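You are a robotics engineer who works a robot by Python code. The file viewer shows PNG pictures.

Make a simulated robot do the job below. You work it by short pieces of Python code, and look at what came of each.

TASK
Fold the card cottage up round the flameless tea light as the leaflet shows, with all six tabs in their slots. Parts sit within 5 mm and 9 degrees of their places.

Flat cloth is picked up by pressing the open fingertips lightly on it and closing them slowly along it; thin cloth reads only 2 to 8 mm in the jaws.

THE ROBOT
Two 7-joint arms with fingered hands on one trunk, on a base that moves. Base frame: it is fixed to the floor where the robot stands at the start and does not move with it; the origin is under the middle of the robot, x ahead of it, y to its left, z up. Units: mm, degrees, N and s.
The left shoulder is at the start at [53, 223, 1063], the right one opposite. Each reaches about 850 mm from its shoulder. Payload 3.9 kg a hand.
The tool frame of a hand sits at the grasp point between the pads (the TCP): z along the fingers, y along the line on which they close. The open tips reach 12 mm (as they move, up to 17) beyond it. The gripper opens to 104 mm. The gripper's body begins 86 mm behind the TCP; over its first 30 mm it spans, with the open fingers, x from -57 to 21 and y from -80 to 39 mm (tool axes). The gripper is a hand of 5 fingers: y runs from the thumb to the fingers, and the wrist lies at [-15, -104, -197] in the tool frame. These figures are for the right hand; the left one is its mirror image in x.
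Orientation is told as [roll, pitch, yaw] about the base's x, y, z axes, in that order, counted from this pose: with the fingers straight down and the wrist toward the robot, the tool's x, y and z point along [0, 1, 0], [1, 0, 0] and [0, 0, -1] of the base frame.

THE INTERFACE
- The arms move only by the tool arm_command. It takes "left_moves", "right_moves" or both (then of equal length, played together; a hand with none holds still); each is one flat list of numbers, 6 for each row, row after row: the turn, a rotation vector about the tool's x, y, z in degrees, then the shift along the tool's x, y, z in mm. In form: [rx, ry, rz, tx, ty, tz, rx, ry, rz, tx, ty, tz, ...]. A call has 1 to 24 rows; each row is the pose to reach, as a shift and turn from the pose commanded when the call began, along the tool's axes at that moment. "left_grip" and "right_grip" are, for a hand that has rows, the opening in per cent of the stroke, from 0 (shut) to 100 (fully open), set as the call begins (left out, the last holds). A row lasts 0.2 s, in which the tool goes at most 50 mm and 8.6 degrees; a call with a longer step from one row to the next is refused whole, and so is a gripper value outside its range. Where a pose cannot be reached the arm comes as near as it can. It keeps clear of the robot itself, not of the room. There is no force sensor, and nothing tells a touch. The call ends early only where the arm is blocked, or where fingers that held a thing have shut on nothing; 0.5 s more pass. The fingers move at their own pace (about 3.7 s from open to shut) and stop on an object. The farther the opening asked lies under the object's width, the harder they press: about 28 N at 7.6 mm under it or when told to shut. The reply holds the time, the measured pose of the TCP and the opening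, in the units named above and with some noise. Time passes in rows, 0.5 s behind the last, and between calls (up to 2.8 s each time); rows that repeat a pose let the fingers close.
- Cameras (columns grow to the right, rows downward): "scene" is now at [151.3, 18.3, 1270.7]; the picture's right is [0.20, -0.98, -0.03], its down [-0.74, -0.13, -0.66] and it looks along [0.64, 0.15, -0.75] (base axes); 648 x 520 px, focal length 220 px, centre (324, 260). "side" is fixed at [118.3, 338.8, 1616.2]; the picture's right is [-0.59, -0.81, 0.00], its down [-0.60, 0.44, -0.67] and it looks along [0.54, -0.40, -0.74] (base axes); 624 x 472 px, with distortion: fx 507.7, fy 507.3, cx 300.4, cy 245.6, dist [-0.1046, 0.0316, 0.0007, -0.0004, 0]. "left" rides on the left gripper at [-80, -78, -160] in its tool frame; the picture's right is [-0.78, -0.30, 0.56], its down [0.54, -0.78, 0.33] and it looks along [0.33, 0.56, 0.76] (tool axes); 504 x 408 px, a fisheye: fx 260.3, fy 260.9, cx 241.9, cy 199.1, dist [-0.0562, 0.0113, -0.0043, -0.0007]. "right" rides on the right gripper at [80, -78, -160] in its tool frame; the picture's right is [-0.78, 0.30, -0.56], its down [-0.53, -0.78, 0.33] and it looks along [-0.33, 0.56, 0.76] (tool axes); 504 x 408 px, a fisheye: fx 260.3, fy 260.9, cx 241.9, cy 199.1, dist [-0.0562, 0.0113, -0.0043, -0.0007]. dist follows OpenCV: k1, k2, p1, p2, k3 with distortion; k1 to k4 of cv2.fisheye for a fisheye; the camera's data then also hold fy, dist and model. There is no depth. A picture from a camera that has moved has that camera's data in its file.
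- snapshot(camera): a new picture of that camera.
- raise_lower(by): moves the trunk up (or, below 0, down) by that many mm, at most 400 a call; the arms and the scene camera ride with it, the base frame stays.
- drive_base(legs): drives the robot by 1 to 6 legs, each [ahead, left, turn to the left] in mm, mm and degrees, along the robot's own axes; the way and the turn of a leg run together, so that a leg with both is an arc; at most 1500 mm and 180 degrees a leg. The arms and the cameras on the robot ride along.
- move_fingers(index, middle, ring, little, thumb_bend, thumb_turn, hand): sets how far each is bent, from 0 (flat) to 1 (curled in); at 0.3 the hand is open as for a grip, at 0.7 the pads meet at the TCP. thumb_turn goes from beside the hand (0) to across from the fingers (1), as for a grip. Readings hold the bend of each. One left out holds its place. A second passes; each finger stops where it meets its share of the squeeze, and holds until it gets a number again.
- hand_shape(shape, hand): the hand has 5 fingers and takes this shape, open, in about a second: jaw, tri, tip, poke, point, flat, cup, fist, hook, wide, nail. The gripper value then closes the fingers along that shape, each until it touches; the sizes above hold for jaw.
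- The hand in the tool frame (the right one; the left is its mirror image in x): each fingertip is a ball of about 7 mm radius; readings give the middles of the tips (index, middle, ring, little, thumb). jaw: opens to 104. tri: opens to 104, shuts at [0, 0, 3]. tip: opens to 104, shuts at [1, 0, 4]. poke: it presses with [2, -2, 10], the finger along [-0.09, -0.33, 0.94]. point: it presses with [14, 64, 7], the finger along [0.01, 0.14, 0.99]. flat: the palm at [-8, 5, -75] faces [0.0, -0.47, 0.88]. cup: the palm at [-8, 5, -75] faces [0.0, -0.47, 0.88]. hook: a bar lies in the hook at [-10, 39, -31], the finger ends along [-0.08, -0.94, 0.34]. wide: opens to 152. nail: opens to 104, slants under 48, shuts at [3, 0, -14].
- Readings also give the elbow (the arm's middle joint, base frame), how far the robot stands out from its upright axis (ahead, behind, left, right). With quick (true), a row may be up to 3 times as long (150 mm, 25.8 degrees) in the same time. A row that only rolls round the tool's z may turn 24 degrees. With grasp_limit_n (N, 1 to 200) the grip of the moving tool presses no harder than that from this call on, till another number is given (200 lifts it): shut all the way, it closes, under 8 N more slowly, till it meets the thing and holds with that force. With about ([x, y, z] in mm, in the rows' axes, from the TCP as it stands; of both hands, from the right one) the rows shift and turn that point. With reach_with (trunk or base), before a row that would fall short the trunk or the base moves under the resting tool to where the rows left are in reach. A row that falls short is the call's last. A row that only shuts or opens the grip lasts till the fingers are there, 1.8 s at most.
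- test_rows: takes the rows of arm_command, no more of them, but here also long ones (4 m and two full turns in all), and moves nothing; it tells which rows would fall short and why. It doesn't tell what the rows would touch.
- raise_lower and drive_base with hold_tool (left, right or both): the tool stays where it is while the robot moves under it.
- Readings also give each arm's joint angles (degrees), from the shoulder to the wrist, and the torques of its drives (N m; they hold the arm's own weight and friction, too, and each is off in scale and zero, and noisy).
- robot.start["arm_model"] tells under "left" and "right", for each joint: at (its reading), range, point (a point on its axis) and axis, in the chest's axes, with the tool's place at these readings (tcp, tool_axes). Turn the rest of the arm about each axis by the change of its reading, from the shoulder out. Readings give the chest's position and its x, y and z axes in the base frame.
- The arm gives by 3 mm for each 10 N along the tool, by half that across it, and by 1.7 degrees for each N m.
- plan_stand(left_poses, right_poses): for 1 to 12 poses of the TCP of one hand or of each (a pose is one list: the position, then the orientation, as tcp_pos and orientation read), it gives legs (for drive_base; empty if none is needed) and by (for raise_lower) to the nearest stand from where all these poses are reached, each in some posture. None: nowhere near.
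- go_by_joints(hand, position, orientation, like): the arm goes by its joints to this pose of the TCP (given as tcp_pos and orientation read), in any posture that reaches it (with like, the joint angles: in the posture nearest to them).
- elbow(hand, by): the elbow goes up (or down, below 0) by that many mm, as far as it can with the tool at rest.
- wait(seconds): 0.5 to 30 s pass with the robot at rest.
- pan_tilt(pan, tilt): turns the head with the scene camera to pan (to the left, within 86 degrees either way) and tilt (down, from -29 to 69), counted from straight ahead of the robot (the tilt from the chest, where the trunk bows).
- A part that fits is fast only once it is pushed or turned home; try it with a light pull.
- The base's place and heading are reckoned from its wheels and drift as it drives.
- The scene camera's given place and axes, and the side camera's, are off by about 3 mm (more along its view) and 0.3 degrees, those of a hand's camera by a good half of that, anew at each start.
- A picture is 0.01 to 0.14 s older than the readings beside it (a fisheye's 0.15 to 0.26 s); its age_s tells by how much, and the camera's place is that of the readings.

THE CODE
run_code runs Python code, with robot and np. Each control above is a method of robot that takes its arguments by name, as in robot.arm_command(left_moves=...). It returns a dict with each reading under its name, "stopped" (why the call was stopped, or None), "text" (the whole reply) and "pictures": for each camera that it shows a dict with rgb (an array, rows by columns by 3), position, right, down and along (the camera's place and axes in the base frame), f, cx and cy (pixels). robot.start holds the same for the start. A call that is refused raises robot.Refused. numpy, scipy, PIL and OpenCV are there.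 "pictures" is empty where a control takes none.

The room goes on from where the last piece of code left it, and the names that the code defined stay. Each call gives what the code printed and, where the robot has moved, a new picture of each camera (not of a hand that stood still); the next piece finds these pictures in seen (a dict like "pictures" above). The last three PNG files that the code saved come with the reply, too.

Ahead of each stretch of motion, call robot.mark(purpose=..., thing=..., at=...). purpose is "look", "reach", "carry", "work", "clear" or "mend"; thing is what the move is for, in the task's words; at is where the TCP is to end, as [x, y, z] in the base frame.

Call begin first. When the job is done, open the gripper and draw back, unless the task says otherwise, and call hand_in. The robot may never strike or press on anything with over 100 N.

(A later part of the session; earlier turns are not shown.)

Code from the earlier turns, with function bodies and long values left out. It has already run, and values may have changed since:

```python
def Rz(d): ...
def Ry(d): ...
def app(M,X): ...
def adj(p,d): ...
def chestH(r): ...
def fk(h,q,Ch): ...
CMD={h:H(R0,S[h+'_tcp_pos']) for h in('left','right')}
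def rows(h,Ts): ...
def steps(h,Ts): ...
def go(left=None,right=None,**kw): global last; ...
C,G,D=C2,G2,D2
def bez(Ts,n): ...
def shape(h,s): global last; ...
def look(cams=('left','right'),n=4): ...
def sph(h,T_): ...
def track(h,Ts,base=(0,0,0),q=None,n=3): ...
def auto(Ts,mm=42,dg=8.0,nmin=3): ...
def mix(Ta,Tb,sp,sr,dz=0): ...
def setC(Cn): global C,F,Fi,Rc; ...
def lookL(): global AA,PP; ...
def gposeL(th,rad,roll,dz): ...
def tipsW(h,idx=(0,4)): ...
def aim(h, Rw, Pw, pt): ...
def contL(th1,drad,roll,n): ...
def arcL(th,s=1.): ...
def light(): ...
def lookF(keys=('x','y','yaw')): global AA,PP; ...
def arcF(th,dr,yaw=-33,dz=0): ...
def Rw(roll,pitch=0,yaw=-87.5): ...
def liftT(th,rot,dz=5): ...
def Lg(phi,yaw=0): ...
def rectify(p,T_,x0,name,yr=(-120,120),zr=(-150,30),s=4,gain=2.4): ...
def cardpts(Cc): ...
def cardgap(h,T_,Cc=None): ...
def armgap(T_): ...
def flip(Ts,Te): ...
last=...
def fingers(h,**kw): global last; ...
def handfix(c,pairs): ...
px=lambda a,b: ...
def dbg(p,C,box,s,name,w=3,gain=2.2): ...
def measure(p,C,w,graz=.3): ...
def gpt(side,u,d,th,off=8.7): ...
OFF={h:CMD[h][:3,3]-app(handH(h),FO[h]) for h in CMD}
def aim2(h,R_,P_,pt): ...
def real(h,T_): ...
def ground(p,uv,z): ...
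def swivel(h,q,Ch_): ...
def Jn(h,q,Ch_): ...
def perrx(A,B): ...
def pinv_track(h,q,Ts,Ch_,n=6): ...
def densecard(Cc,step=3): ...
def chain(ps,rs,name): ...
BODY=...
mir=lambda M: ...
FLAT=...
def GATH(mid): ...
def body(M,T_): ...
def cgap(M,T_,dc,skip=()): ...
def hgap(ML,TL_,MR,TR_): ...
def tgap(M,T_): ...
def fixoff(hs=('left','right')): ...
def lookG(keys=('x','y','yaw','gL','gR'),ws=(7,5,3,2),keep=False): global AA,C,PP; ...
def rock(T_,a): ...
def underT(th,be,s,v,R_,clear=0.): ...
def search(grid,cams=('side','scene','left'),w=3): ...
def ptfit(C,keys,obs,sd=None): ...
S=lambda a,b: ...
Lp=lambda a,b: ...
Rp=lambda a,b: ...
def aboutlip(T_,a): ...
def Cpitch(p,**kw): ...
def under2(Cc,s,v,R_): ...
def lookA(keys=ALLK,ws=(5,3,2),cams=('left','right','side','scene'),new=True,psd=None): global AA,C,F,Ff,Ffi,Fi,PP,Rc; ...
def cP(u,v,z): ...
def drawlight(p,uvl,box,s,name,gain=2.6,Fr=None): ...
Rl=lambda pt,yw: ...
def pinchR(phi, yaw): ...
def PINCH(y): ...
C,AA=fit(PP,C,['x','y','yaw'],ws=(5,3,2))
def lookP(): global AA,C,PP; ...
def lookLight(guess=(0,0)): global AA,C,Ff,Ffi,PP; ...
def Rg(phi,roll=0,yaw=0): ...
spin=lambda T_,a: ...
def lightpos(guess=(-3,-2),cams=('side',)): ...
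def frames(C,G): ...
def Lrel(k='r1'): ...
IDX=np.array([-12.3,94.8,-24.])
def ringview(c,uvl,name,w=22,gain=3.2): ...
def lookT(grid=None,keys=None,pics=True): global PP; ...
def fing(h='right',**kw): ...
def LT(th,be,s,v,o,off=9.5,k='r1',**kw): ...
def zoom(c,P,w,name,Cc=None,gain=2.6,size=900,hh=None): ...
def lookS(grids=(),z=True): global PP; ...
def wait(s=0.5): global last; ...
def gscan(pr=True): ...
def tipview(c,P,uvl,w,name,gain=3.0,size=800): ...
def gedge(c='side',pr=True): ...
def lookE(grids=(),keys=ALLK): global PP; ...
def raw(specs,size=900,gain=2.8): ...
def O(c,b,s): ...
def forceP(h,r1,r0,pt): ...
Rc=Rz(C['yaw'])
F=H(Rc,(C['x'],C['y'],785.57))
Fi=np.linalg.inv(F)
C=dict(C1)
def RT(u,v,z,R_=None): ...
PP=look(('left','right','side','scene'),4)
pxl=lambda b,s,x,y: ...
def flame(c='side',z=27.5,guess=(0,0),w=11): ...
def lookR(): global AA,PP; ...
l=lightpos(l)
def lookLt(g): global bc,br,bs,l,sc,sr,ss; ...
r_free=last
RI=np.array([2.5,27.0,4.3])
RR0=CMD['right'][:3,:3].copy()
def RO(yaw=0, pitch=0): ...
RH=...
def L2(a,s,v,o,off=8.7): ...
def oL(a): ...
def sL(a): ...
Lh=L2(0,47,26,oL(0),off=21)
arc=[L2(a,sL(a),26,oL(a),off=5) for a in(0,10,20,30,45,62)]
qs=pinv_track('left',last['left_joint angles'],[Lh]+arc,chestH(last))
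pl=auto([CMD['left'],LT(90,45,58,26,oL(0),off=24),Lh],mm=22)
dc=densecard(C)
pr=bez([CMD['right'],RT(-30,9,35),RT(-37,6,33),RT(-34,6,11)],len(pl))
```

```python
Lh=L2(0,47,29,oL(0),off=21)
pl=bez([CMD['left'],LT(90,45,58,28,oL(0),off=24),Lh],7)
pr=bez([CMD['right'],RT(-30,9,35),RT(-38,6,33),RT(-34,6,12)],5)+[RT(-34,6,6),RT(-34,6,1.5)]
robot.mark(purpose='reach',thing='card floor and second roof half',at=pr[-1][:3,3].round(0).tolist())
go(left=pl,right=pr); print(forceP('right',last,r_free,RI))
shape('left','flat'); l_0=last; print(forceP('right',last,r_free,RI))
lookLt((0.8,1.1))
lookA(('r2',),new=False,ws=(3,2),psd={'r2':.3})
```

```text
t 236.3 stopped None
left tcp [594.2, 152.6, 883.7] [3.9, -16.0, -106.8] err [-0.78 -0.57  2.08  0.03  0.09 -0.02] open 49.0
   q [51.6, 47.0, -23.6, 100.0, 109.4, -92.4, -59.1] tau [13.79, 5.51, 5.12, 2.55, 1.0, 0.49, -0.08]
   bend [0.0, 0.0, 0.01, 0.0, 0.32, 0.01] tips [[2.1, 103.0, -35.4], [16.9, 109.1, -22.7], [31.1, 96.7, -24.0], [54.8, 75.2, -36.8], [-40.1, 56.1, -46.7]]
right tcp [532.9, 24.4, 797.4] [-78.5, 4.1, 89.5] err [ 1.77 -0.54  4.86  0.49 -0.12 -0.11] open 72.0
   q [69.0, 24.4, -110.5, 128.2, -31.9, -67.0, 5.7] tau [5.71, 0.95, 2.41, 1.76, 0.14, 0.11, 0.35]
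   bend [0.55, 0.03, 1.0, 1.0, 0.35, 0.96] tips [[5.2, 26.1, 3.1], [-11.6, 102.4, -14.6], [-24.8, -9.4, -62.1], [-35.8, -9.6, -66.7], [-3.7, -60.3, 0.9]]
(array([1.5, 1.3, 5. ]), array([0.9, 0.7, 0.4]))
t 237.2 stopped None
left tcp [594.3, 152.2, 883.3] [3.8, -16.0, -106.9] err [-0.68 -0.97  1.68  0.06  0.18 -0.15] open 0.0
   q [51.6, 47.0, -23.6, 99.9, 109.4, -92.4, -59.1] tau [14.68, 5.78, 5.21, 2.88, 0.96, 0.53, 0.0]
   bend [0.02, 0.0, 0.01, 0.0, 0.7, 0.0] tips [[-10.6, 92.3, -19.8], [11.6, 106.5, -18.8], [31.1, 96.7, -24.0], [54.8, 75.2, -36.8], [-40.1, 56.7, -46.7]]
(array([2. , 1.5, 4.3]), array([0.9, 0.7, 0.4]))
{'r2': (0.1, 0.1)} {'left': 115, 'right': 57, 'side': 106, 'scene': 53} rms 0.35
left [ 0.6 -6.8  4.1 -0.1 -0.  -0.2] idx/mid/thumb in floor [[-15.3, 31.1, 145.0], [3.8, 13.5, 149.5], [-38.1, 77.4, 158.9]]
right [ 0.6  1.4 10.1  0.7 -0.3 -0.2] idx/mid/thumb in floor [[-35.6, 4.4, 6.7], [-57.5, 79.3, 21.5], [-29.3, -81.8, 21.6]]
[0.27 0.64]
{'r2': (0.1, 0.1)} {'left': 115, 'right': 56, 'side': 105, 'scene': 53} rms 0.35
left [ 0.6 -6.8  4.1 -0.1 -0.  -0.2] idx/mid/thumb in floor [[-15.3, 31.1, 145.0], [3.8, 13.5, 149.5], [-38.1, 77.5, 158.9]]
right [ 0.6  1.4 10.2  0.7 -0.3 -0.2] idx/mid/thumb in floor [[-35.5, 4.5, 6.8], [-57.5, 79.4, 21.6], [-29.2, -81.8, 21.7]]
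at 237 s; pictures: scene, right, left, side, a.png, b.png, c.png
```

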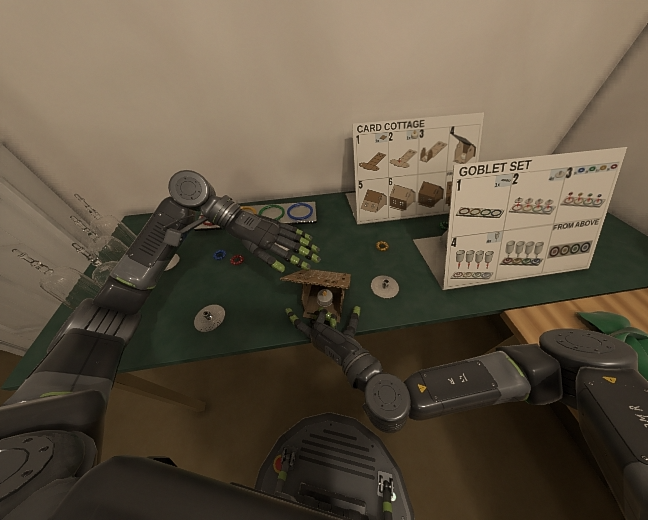

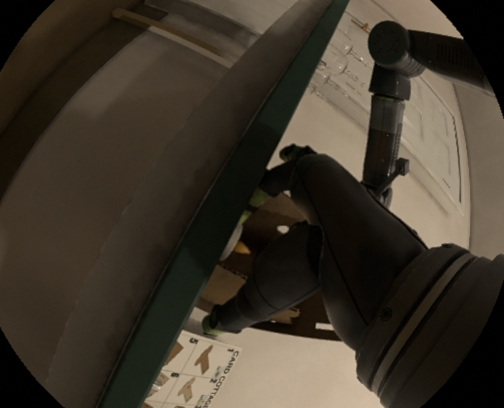

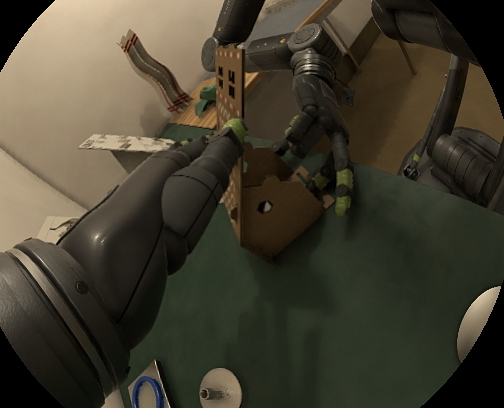

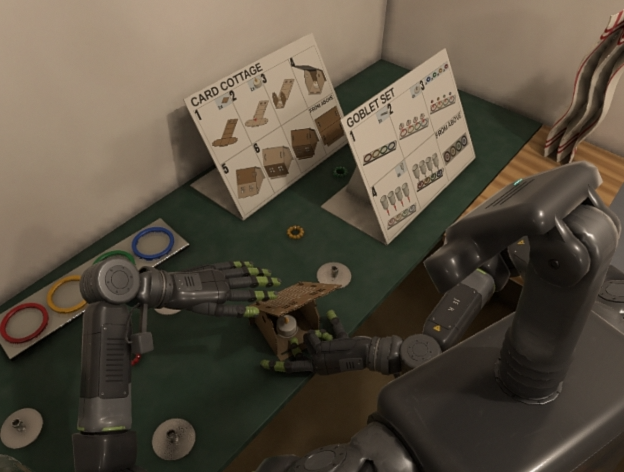

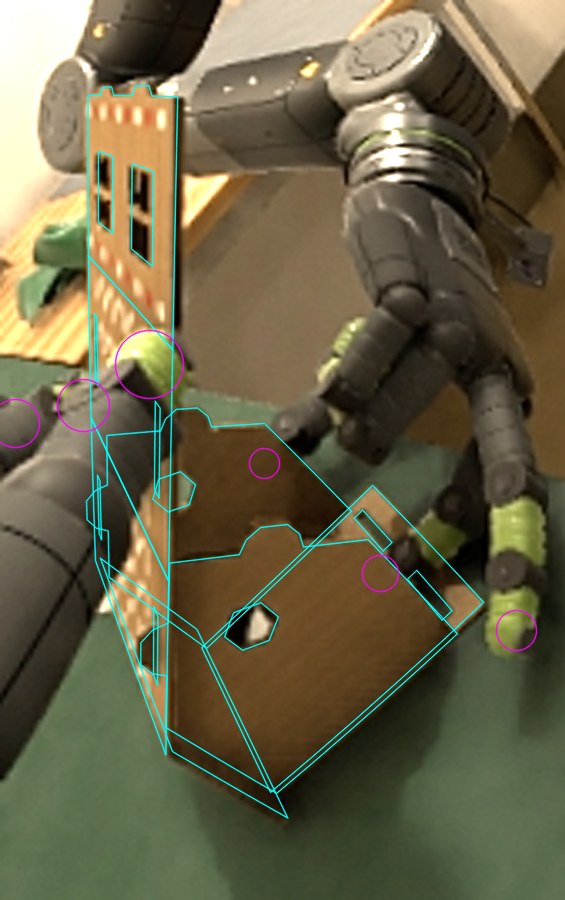

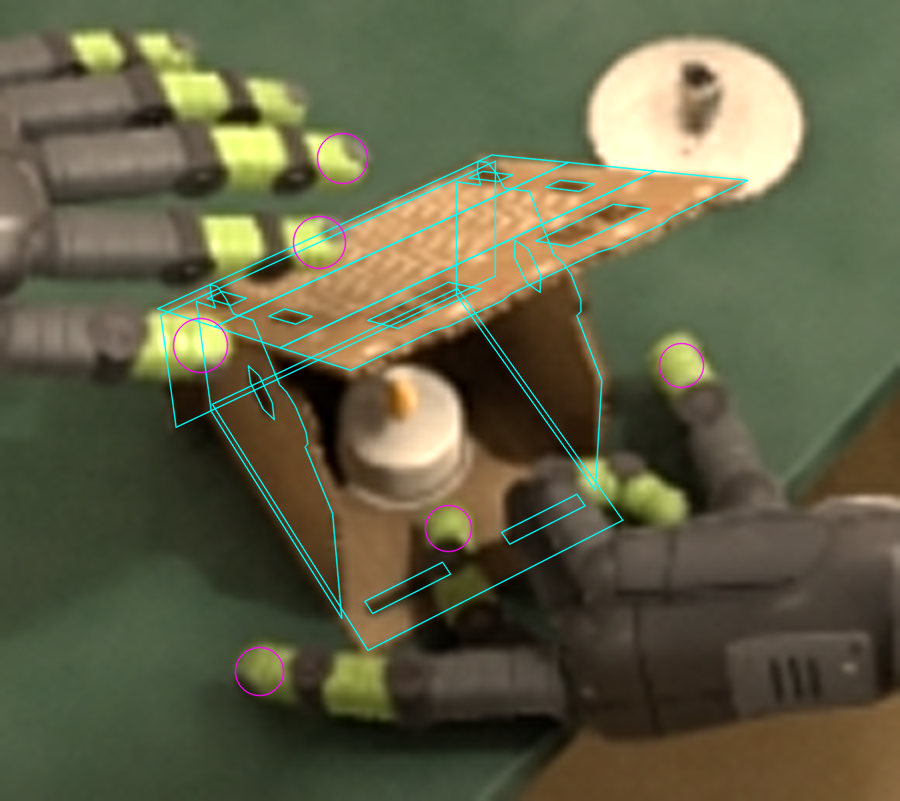

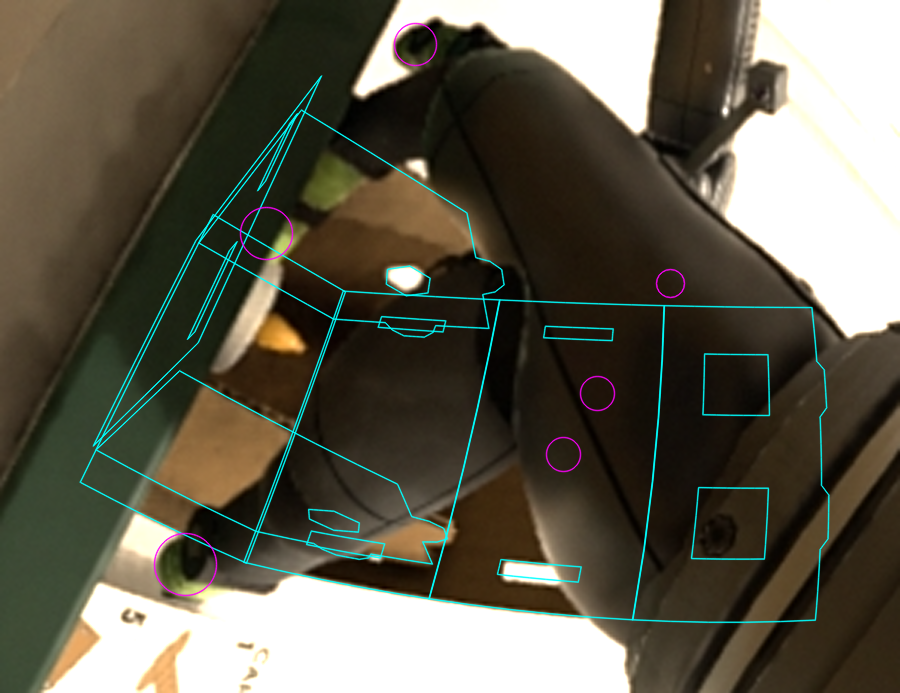

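```python
PP.update(look(('side','scene'),8)); AA.update({c:adj(PP[c],D[c]) for c in('side','scene')})
l=lightpos(l); print(l, lightpos(l,('scene',)))
P=[np.array([-35,5,7.])]
tipview('side',P,l,24,'a.png',gain=2.4); tipview('scene',P,l,22,'b.png',gain=2.4)
Lrel('r2'); print(app(np.linalg.inv(frames(C,G)['r2']),app(real('left',CMD['left']),last['left_fingertips'][0])))
```

```text
[0.03 0.97] [1.56 0.7 ]
L tips in r2 [[39.8, 31.1, -17.6], [29.6, 13.5, -34.3], [17.4, 20.8, -51.7], [65.7, 77.5, -11.2]]
[ 42.14  29.88 -19.35]
at 237 s; pictures: a.png, b.png
```

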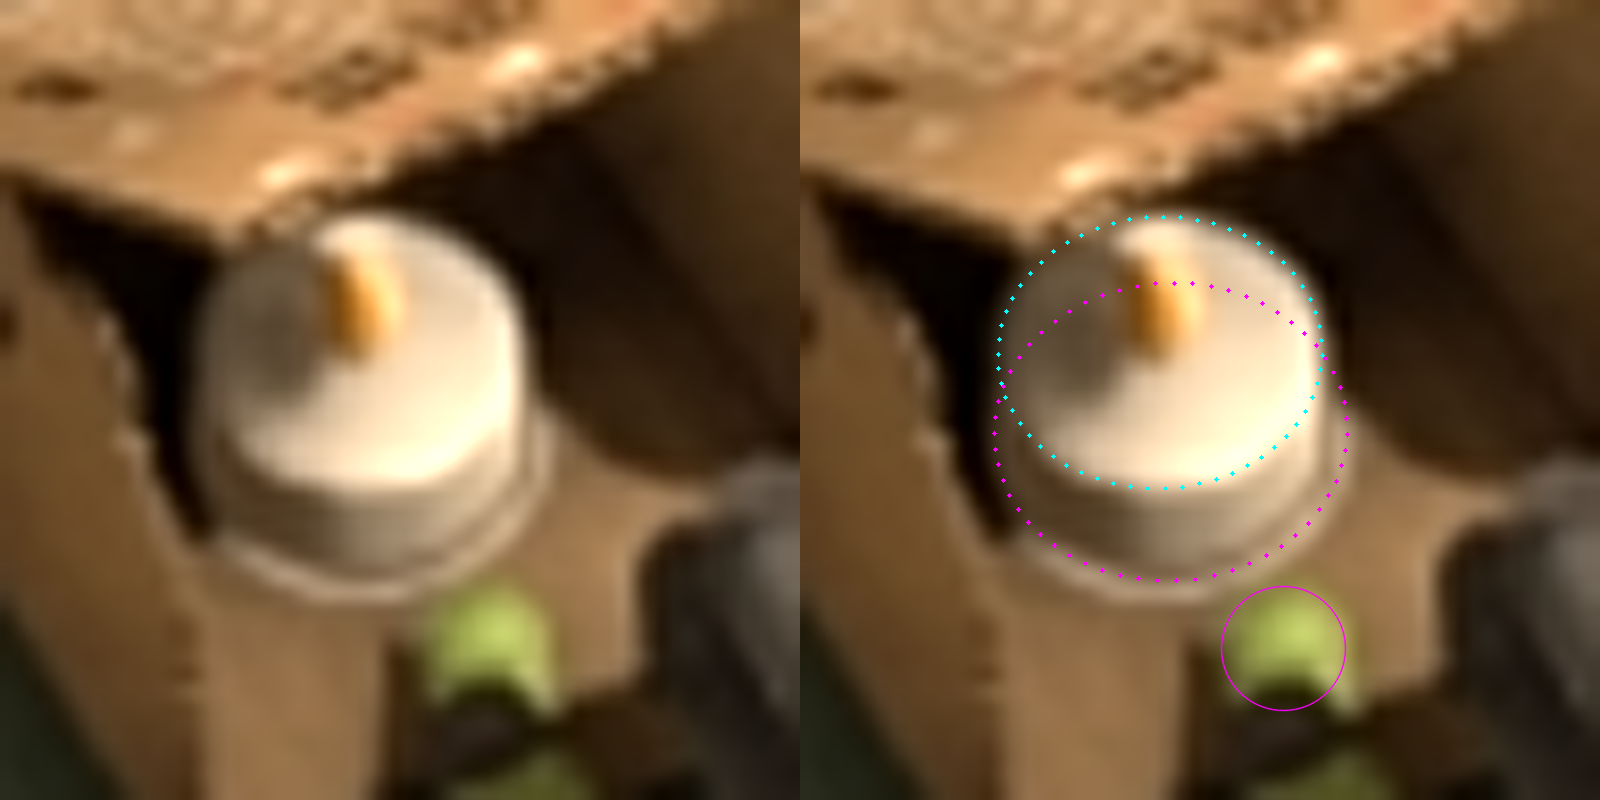

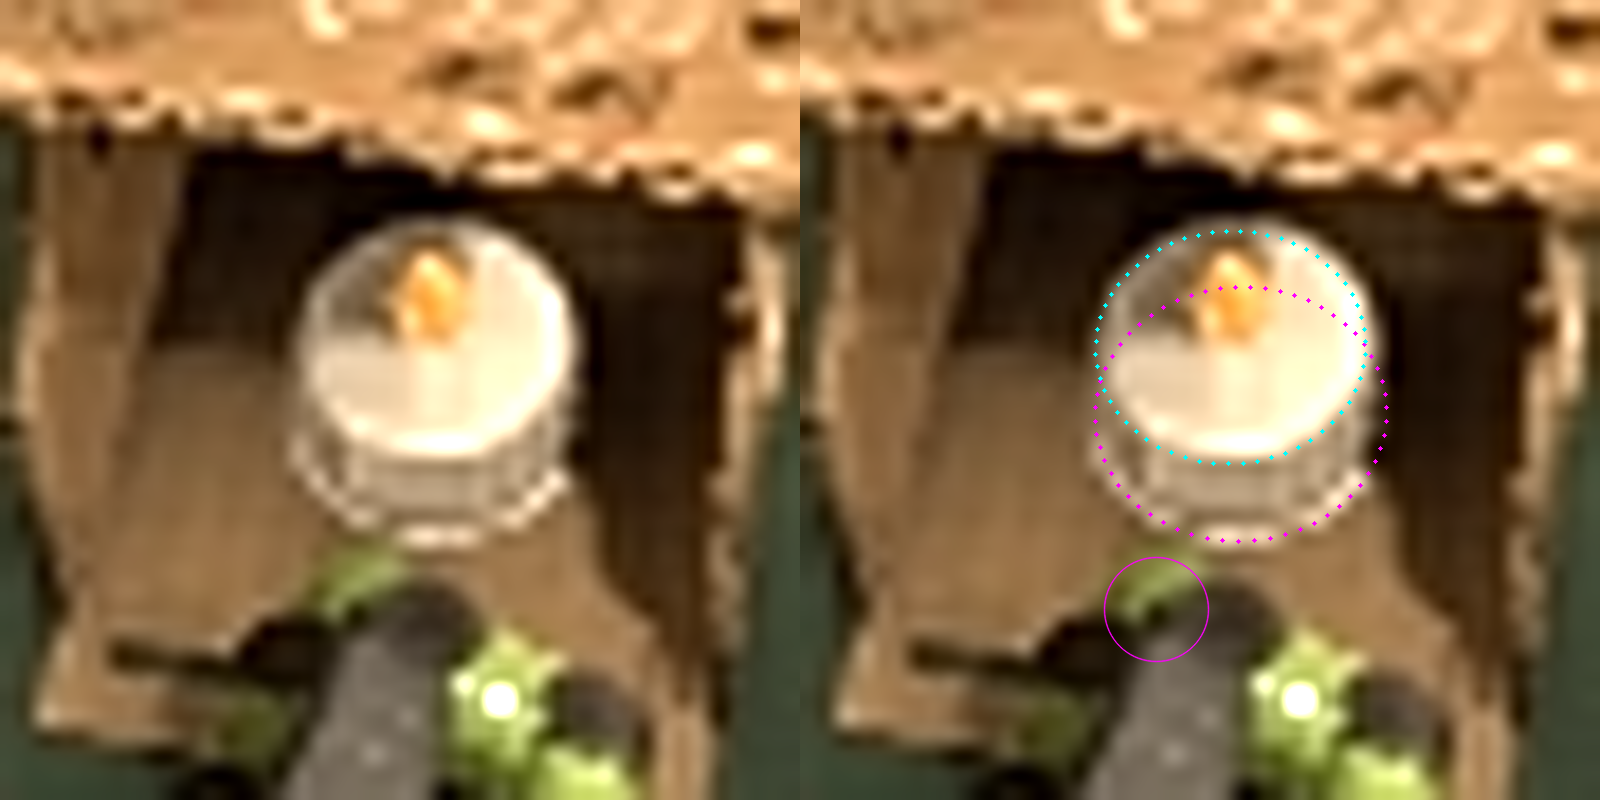

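```python
IDX=np.array([-10.6,92.3,-19.8]); OFF['left']=OFF['left']+np.array([0,-0.5,2.0])
def sL(a): return np.interp(a,[0,25,45,90],[51,44,42,42])
As=[0,3,8,14,20,26,32,37,41,43]
pl=[L2(0,49,28,oL(0),off=15),L2(0,52,28,oL(0),off=9.5)]+[L2(a,sL(a),28,oL(a),off=5) for a in As]
pr=[RT(-34,6,-0.5),RT(-34,6,-2.5)]
robot.mark(purpose='work',thing='second roof half',at=pl[-1][:3,3].round(0).tolist())
go(left=pl,right=pr); print(forceP('right',last,r_free,RI),forceP('left',last,l_0,IDX))
lookR(); C=dict(C,r2=42.)
lookA(('r2','front'),new=False,ws=(6,3,2)); Lrel('r2')
```

```text
t 240.1 stopped None
left tcp [576.3, 149.0, 854.6] [18.0, -16.8, -111.0] err [-2.29 -1.03  4.57 -0.79  0.17  0.01] open 0.0
   q [36.7, 50.7, -15.9, 110.6, 106.6, -81.2, -70.8] tau [10.81, 7.61, 4.32, 2.33, 0.07, 0.15, -0.16]
   bend [0.0, 0.0, 0.01, 0.0, 0.7, 0.0] tips [[-12.7, 98.4, -26.7], [9.9, 105.8, -18.9], [31.1, 96.7, -24.0], [54.8, 75.2, -36.8], [-41.2, 55.5, -47.0]]
right tcp [533.2, 25.0, 795.9] [-79.2, 3.5, 89.2] err [ 2.07  0.06  7.36  1.09 -0.83 -0.36] open 71.8
   q [68.3, 24.4, -110.4, 127.7, -33.2, -66.8, 6.2] tau [3.68, 0.6, -0.18, 0.9, 1.51, 0.8, 0.51]
   bend [0.55, 0.03, 1.0, 1.0, 0.35, 0.96] tips [[4.3, 25.8, 4.1], [-11.6, 102.4, -14.6], [-24.8, -9.4, -62.1], [-35.8, -9.6, -66.7], [-3.7, -60.3, 0.9]]
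(array([ 2.3, -1.3, 11.6]), array([0.9, 0.7, 0.4])) (array([-0.7, -0.7,  3.7]), array([0.3, 0.9, 0.5]))
{'r2': (35.2, 0.6), 'front': (-1.8, 1.2)} {'left': 73, 'right': 31, 'side': 114, 'scene': 94} rms 0.3
left [-0.7 -5.9  9.6 -0.8  0.  -0.2] idx/mid/thumb in floor [[-47.9, 27.1, 122.6], [-26.8, 13.8, 124.4], [-68.4, 78.5, 120.3]]
right [-0.1  2.6 12.6  1.1 -0.9 -0.4] idx/mid/thumb in floor [[-36.0, 4.5, 6.0], [-58.1, 80.5, 20.4], [-30.2, -80.7, 19.7]]
L tips in r2 [[50.6, 27.1, -9.5], [30.1, 13.8, -15.0], [10.8, 20.4, -26.9], [70.3, 78.5, -3.6]]
at 240 s; pictures: scene, left, side, a.png, b.png, c.png
```

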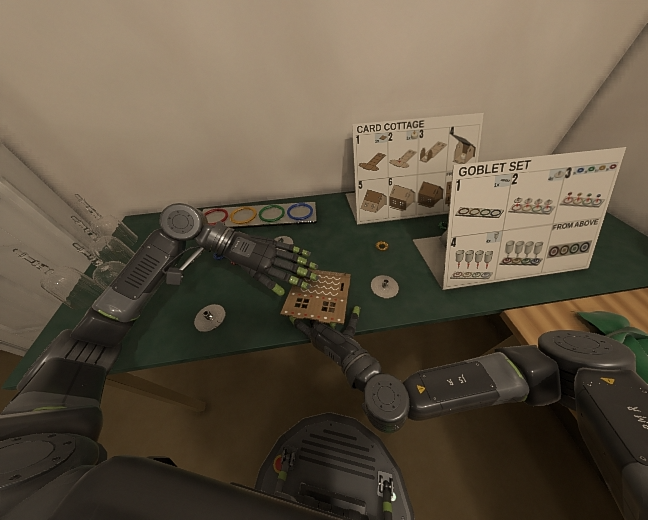

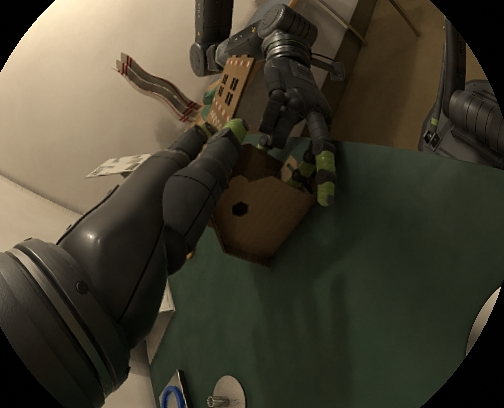

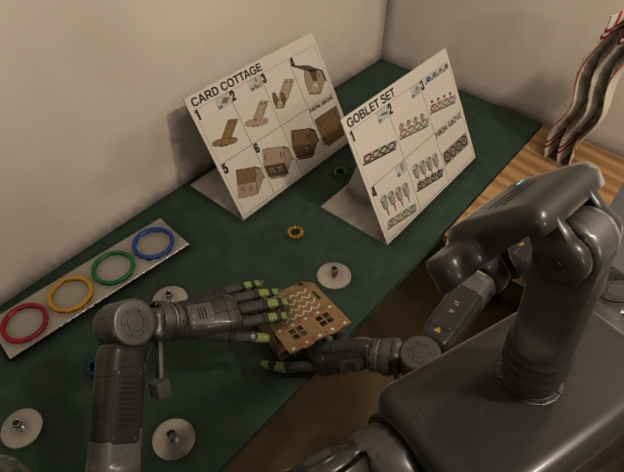

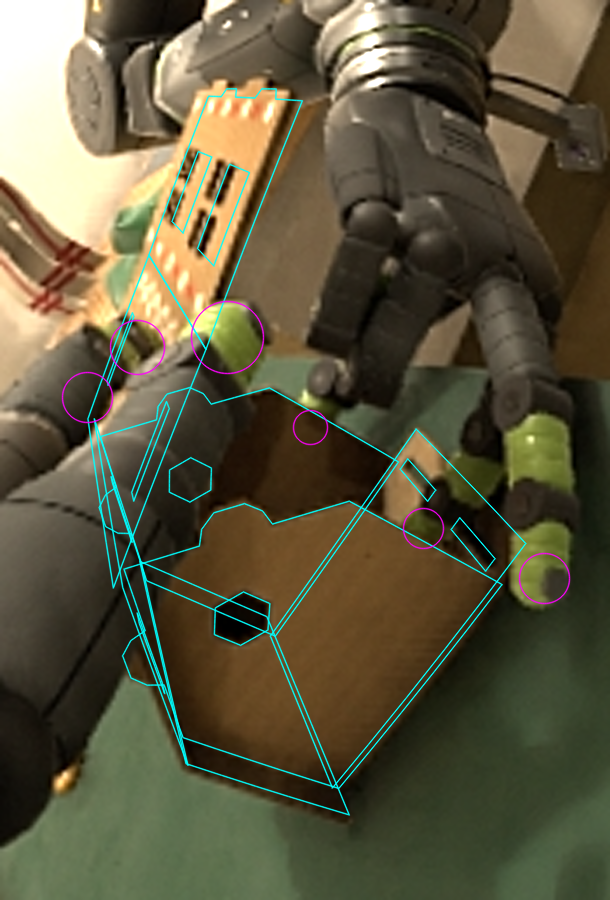

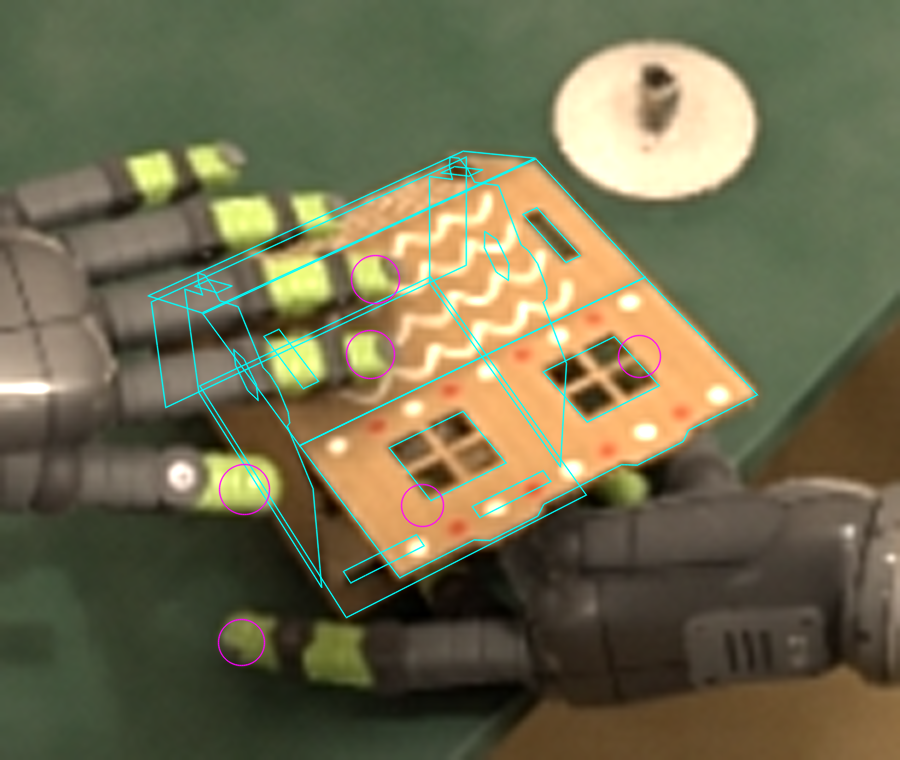

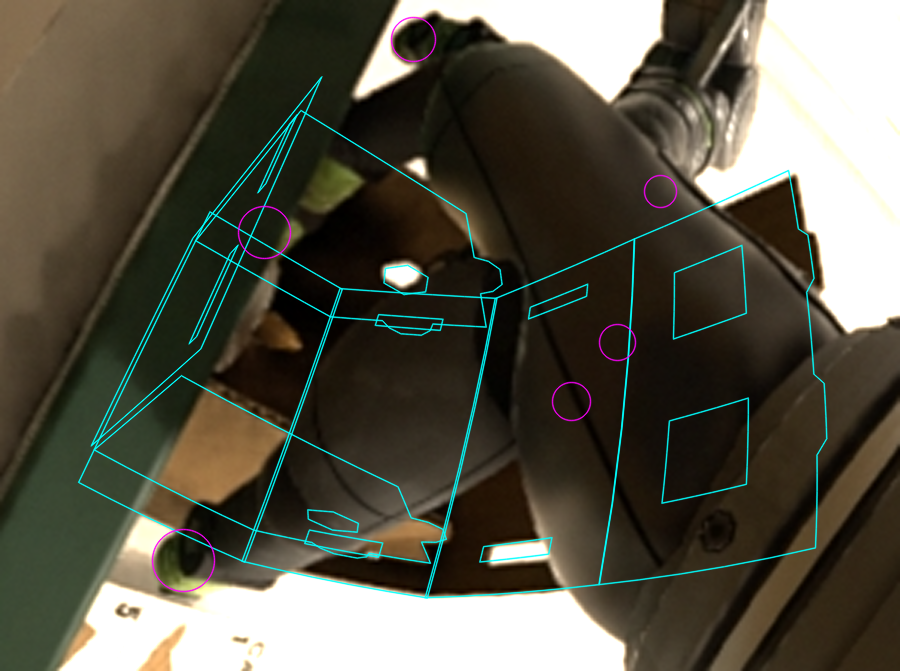

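```python
def oL(a): return (np.interp(a,[0,62,72],[4,24,27]),-16,np.interp(a,[0,62],[-101,-107]))
from scipy.interpolate import PchipInterpolator as PC
key=np.array([
 # row, u, v, z, yaw, pitch, Lcmd
 [0,-34,6,-2.5,0,0,43],[3,-34,6,0,0,0,54],[4,-34,6,6,0,0,54.5],[5,-36,6,13,0,0,54.5],[6,-48,6,16,2,0,54.5],[8,-95,4,19,13,4,54.5],[10,-132,0,32,26,12,55],[11,-139,0,50,30,14,60],[12,-139,0,72,32,14,66],[13,-130,1,92,32,14,70],[14,-108,2,104,29,12,70],[15,-82,3,109,24,9,70],[16,-64,4,109,21,7,70],[17,-58,4,106,20,6,70]])
K=PC(key[:,0],key[:,1:])(np.arange(1,18))
pr=[RT(*k[:3],RO(k[3],k[4])) for k in K]; pl=[L2(k[5],42,28,oL(k[5]),off=5) for k in K]
qs=pinv_track('right',last['right_joint angles'],pr,chestH(last))
for k,Tr,Tl,q in zip(K,pr,pl,qs):
    dc=densecard(dict(C,r2=k[5]-8,front=0)); m=np.isin(dc[1],['r2','front'])
    print(k.round(0),cgap(RH,Tr,(dc[0][m],dc[1][m])),hgap(FLAT,real('left',Tl),RH,Tr),tgap(RH,Tr),q.round(0))
print(robot.test_rows(left_moves=rows('left',pl),right_moves=rows('right',pr))['text'].split('\n')[0])
print(steps('right',pr))
```

```text
[-34.   6.  -2.   0.   0.  48.] (37.7, 'palmL0', 'front') (50, 'idx0', 'lit1') (-8, 'idx0', 106, 'thumb0') [  68.   24. -111.  127.  -32.  -66.    6.]
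[-34.   6.  -1.   0.   0.  52.] (29.0, 'palmL0', 'front') (47, 'idx0', 'lit1') (-7, 'idx0', 106, 'thumb0') [  68.   24. -111.  127.  -32.  -66.    6.]
[-34.   6.   0.   0.   0.  54.] (23.8, 'palmL0', 'front') (45, 'idx0', 'lit1') (-6, 'idx0', 106, 'thumb0') [  69.   24. -111.  127.  -32.  -66.    6.]
[-34.   6.   6.   0.   0.  54.] (17.0, 'palmL0', 'front') (40, 'idx0', 'lit1') (0, 'idx0', 106, 'thumb0') [  69.   24. -110.  128.  -31.  -67.    5.]
[-36.   6.  13.   0.   0.  54.] (10.4, 'palmL0', 'front') (35, 'idx0', 'lit1') (6, 'idx0', 107, 'thumb0') [  70.   24. -110.  129.  -30.  -68.    4.]
[-48.   6.  16.   2.   0.  54.] (9.4, 'palmL0', 'front') (40, 'idx0', 'lit1') (9, 'idx0', 115, 'thumb0') [  70.   25. -111.  131.  -30.  -67.    4.]
[-70.   5.  17.   7.   1.  54.] (15.9, 'palmL0', 'front') (58, 'idx0', 'lit1') (11, 'idx0', 128, 'thumb0') [  70.   27. -114.  134.  -34.  -64.    4.]
[-95.   4.  19.  13.   4.  54.] (23.0, 'lit1', 'front') (79, 'idx0', 'ring1') (12, 'idx0', 143, 'thumb0') [  70.   30. -117.  135.  -41.  -58.    4.]
[-116.    2.   24.   20.    8.   55.] (29.4, 'lit1', 'front') (95, 'idx0', 'idx0') (17, 'idx0', 155, 'thumb0') [  71.   34. -120.  136.  -51.  -50.    7.]
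[-132.    0.   32.   26.   12.   55.] (36.9, 'lit0', 'front') (101, 'idx0', 'idx0') (40, 'thumb0', 164, 'thumb0') [  71.   38. -121.  136.  -60.  -43.   11.]
[-139.    0.   50.   30.   14.   60.] (23.8, 'thumb0', 'front') (95, 'idx0', 'idx0') (58, 'thumb0', 170, 'thumb0') [  74.   40. -121.  137.  -63.  -38.   14.]
[-139.    0.   72.   32.   14.   66.] (5.8, 'thumb0', 'front') (87, 'idx0', 'idx0') (79, 'thumb0', 175, 'thumb0') [  78.   41. -120.  140.  -60.  -36.   14.]
[-130.    1.   92.   32.   14.   70.] (17.9, 'idx0', 'front') (76, 'idx0', 'idx0') (99, 'thumb0', 176, 'thumb0') [  82.   41. -119.  141.  -55.  -35.   14.]
[-108.    2.  104.   29.   12.   70.] (22.0, 'idx0', 'front') (56, 'idx0', 'idx0') (95, 'idx0', 167, 'thumb0') [  87.   39. -118.  141.  -46.  -38.   13.]
[-82.   3. 109.  24.   9.  70.] (19.4, 'idx0', 'front') (34, 'idx0', 'idx0') (100, 'idx1', 155, 'thumb0') [  91.   37. -117.  141.  -36.  -43.   12.]
[-64.   4. 109.  21.   7.  70.] (14.2, 'idx0', 'r2') (20, 'idx0', 'idx0') (101, 'idx1', 146, 'thumb0') [  92.   35. -116.  140.  -31.  -45.   12.]
[-58.   4. 106.  20.   6.  70.] (9.6, 'idx0', 'r2') (16, 'idx0', 'idx0') (99, 'idx1', 141, 'thumb0') [  93.   34. -116.  139.  -29.  -46.   12.]
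every row is in reach
(17, np.float64(24.6), np.float64(7.9))
at 240 s; pictures: scene, side
```

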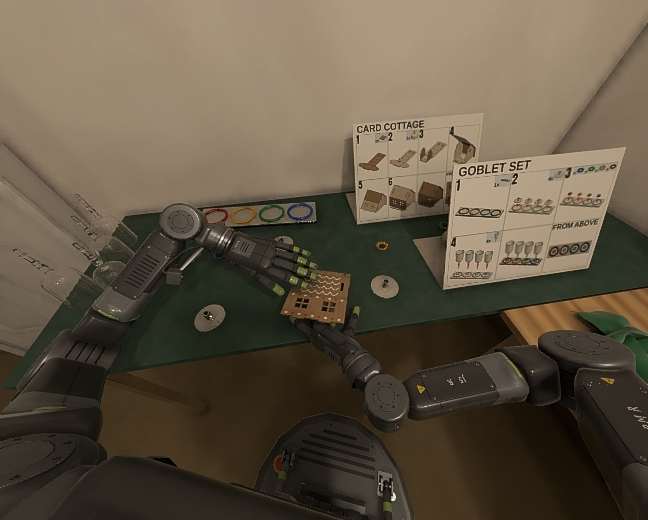

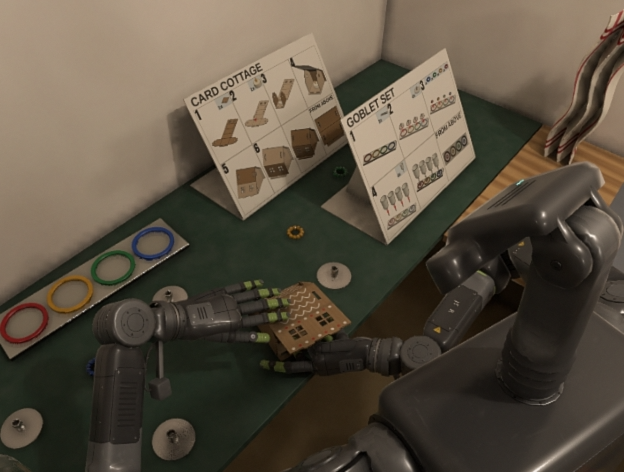

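```python
key[5:,2]=[0,-10,-13,-13,-11,-5,1,4,4]
K=PC(key[:,0],key[:,1:])(np.arange(1,18))
pr=[RT(*k[:3],RO(k[3],k[4])) for k in K]; pl=[L2(k[5],42,28,oL(k[5]),off=5) for k in K]
print(robot.test_rows(left_moves=rows('left',pl),right_moves=rows('right',pr))['text'].split('\n')[0])
robot.mark(purpose='work',thing='second roof half',at=pl[9][:3,3].round(0).tolist())
go(left=pl[:10],right=pr[:10]); print(forceP('left',last,l_0,IDX))
lookR(); C=dict(C,r2=46.,front=0)
lookA(('r2','front','x','y','yaw'),new=False,ws=(6,3,2)); Lrel('r2')
```

```text
every row is in reach
t 242.8 stopped None
left tcp [580.0, 149.8, 845.3] [21.8, -16.4, -112.2] err [-0.83  0.77  3.02 -0.39  0.1  -0.05] open 96.0
   q [33.3, 50.8, -14.3, 111.5, 105.6, -78.7, -75.1] tau [10.19, 7.87, 4.41, 2.63, 0.62, 0.17, -0.13]
   bend [0.0, 0.0, 0.01, 0.0, 0.7, 0.0] tips [[-12.2, 98.1, -27.0], [9.9, 105.8, -18.9], [31.1, 96.7, -24.0], [54.8, 75.2, -36.8], [-41.2, 55.5, -47.0]]
right tcp [442.3, 20.5, 824.2] [-90.2, 5.4, 114.5] err [-0.74  0.95  1.53  0.12  0.26 -0.06] open 72.8
   q [71.7, 39.8, -121.5, 136.8, -62.2, -42.1, 12.5] tau [6.9, -0.04, 3.78, 3.83, -0.72, -0.28, 0.18]
   bend [0.55, 0.03, 1.0, 1.0, 0.35, 0.96] tips [[5.8, 26.9, 3.9], [-11.6, 102.4, -14.6], [-24.8, -9.4, -62.1], [-35.8, -9.6, -66.7], [-3.7, -60.3, 0.9]]
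(array([ 0.5, -0.7,  2. ]), array([0.3, 0.9, 0.5]))
{'r2': (46.2, 0.3), 'front': (-2.0, 0.6), 'x': (567.8, 0.3), 'y': (43.8, 0.3), 'yaw': (-6.0, 0.1)} {'left': 104, 'right': 88, 'side': 89, 'scene': 91} rms 0.24
left [-1.3 -5.5  6.5 -0.6  0.3 -0.3] idx/mid/thumb in floor [[-48.2, 26.1, 110.5], [-27.7, 12.5, 113.4], [-68.9, 77.1, 105.9]]
right [-5.1  3.   4.9  0.3  0.1 -0.1] idx/mid/thumb in floor [[-136.4, -13.0, 30.6], [-191.3, 43.7, 40.7], [-95.5, -88.7, 48.1]]
L tips in r2 [[48.3, 26.1, -6.9], [27.7, 12.5, -9.5], [7.0, 19.3, -18.6], [69.1, 77.1, -2.6]]
at 243 s; pictures: scene, right, left, side, a.png, b.png, c.png
```

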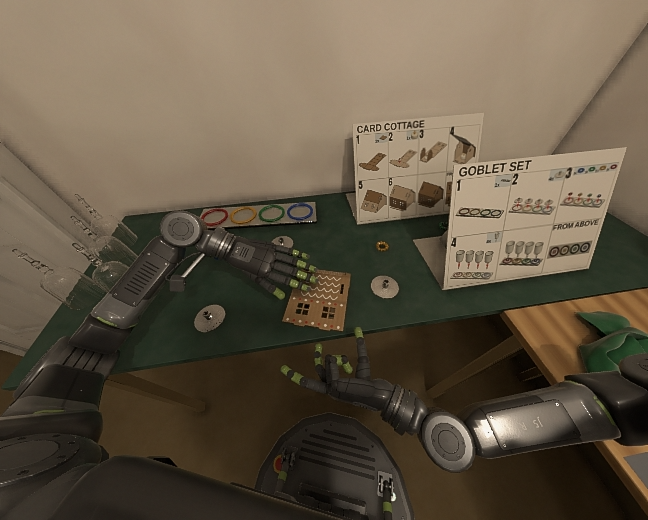

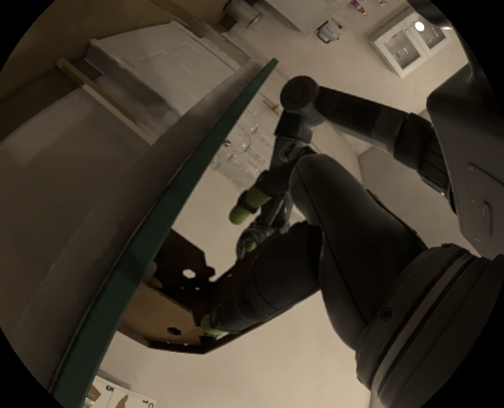

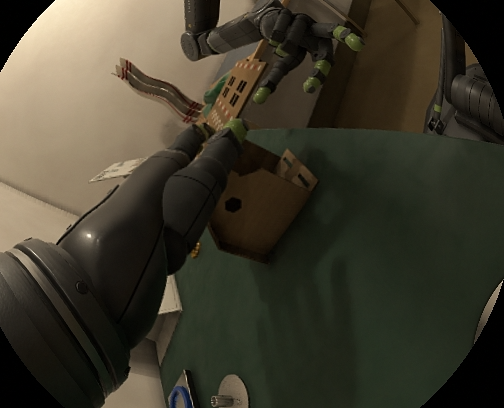

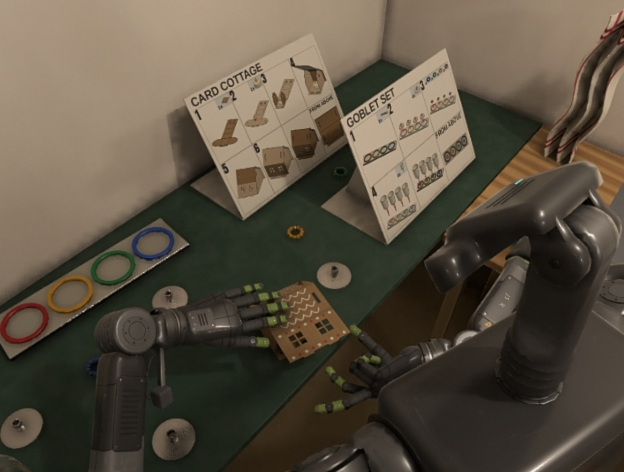

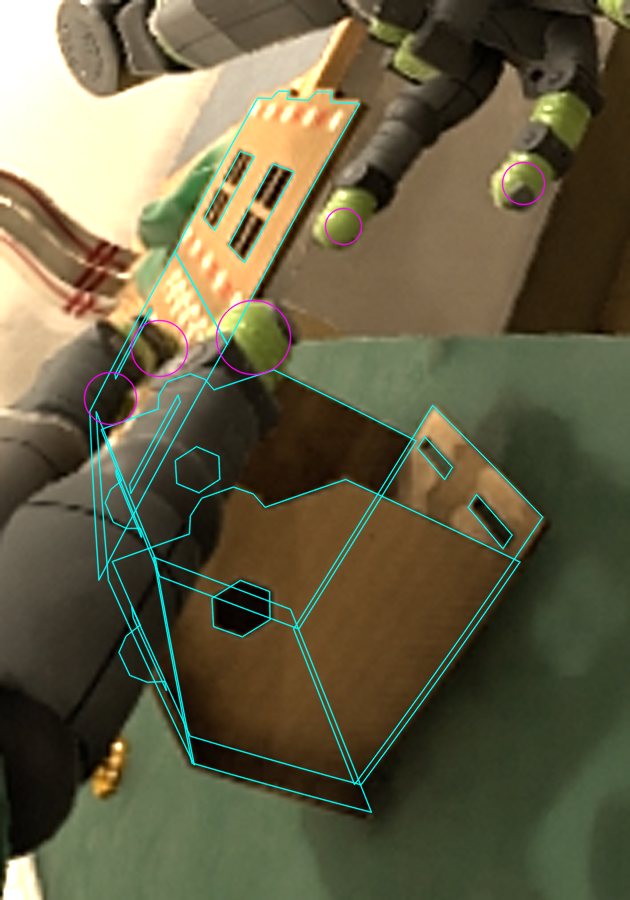

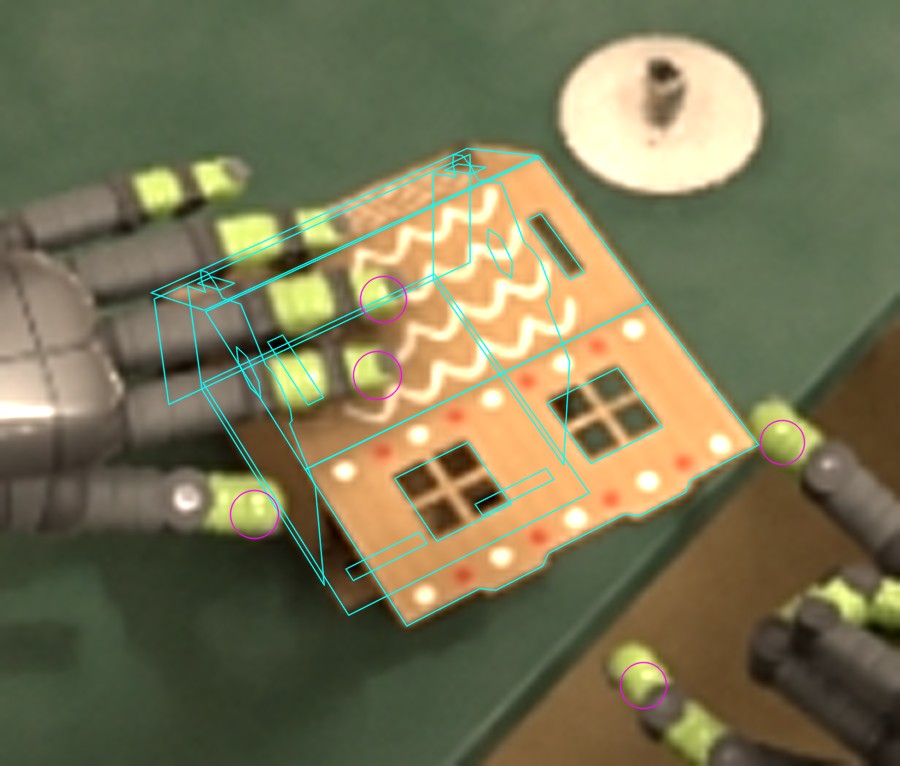

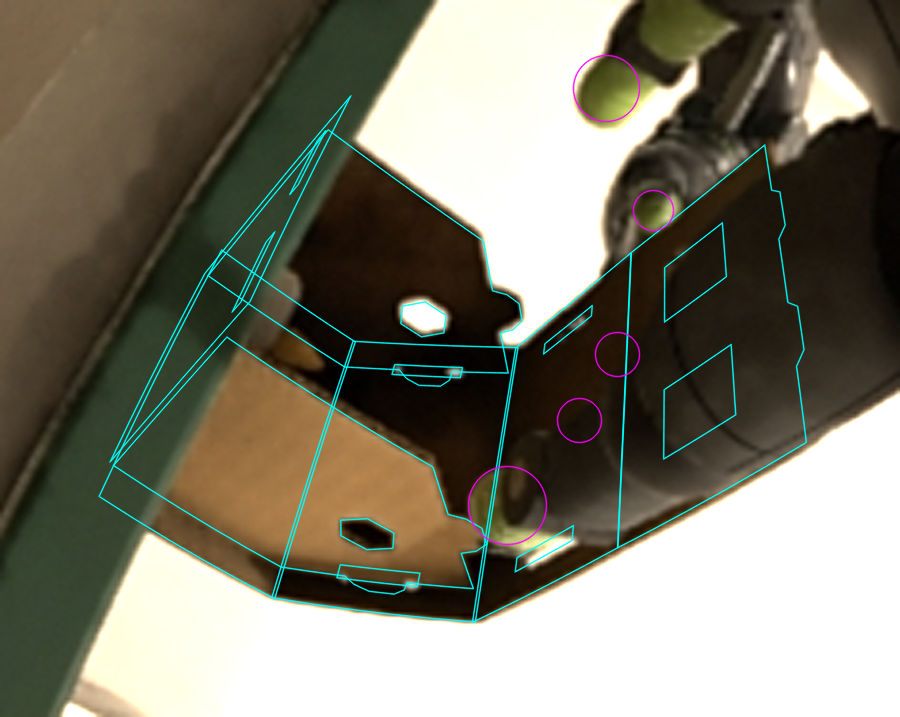

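```python
Fnew=F.copy()
pr2=[RT(*k[:3],RO(k[3],k[4])) for k in K[10:]]
robot.mark(purpose='reach',thing='second roof half',at=pr2[-1][:3,3].round(0).tolist())
go(left=pl[10:],right=pr2); r_free=last; print(forceP('left',last,l_0,IDX))
lookR(); C=dict(C,r2=61.,front=0)
lookA(('r2','front','x','y','yaw'),new=False,ws=(6,3,2)); Lrel('r2')
def Rrel(k='r2'):
    M=np.linalg.inv(frames(C,G)[k]); print('R idx in',k,'cam',app(M,tipsW('right',(0,))[0]).round(1),'cmd',app(M,app(CMD['right'],RI)).round(1))
Rrel()
```

```text
t 244.9 stopped None
left tcp [584.8, 145.4, 836.4] [26.2, -16.6, -112.7] err [-0.05 -2.79  3.59 -0.48  0.41  0.05] open 96.0
   q [29.2, 50.4, -12.3, 112.6, 104.1, -75.2, -79.4] tau [9.75, 8.01, 4.38, 2.96, 0.3, 0.32, -0.07]
   bend [0.0, 0.0, 0.01, 0.0, 0.7, 0.0] tips [[-12.3, 96.2, -25.5], [9.5, 105.5, -21.0], [31.1, 96.7, -24.0], [54.8, 75.2, -36.8], [-41.2, 55.5, -47.0]]
right tcp [516.2, 26.3, 896.5] [-84.4, 5.0, 108.7] err [ 0.77 -1.04 -0.39  0.15  0.03 -0.4 ] open 72.8
   q [92.4, 34.1, -115.5, 139.6, -29.1, -46.9, 11.7] tau [8.97, -0.64, 4.67, 2.29, -0.91, -0.17, 0.14]
   bend [0.55, 0.03, 1.0, 1.0, 0.35, 0.96] tips [[5.8, 26.9, 3.9], [-11.6, 102.4, -14.6], [-24.8, -9.4, -62.1], [-35.8, -9.6, -66.7], [-3.7, -60.3, 0.9]]
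(array([-0.6,  0.8,  3.1]), array([0.3, 1. , 0.5]))
{'r2': (61.9, 1.4), 'front': (-0.2, 2.9), 'x': (569.5, 0.4), 'y': (43.3, 0.3), 'yaw': (-5.7, 0.1)} {'left': 72, 'right': 119, 'side': 51, 'scene': 52} rms 0.28
left [-0.9 -5.9  7.9 -0.5  0.3 -0.1] idx/mid/thumb in floor [[-46.6, 27.1, 98.3], [-28.2, 13.8, 106.4], [-68.4, 76.6, 92.9]]
right [-3.2  2.9  5.7  0.1 -0.2 -0.4] idx/mid/thumb in floor [[-63.6, 3.5, 105.5], [-110.7, 66.5, 117.7], [-30.0, -75.7, 122.9]]
L tips in r2 [[46.6, 27.1, -7.6], [26.6, 13.8, -10.1], [4.1, 19.9, -13.0], [69.0, 76.6, -8.7]]
R idx in r2 cam [ 60.8   3.5 -19.3] cmd [ 56.9   4.6 -18.7]
at 245 s; pictures: scene, right, left, side, a.png, b.png, c.png
```

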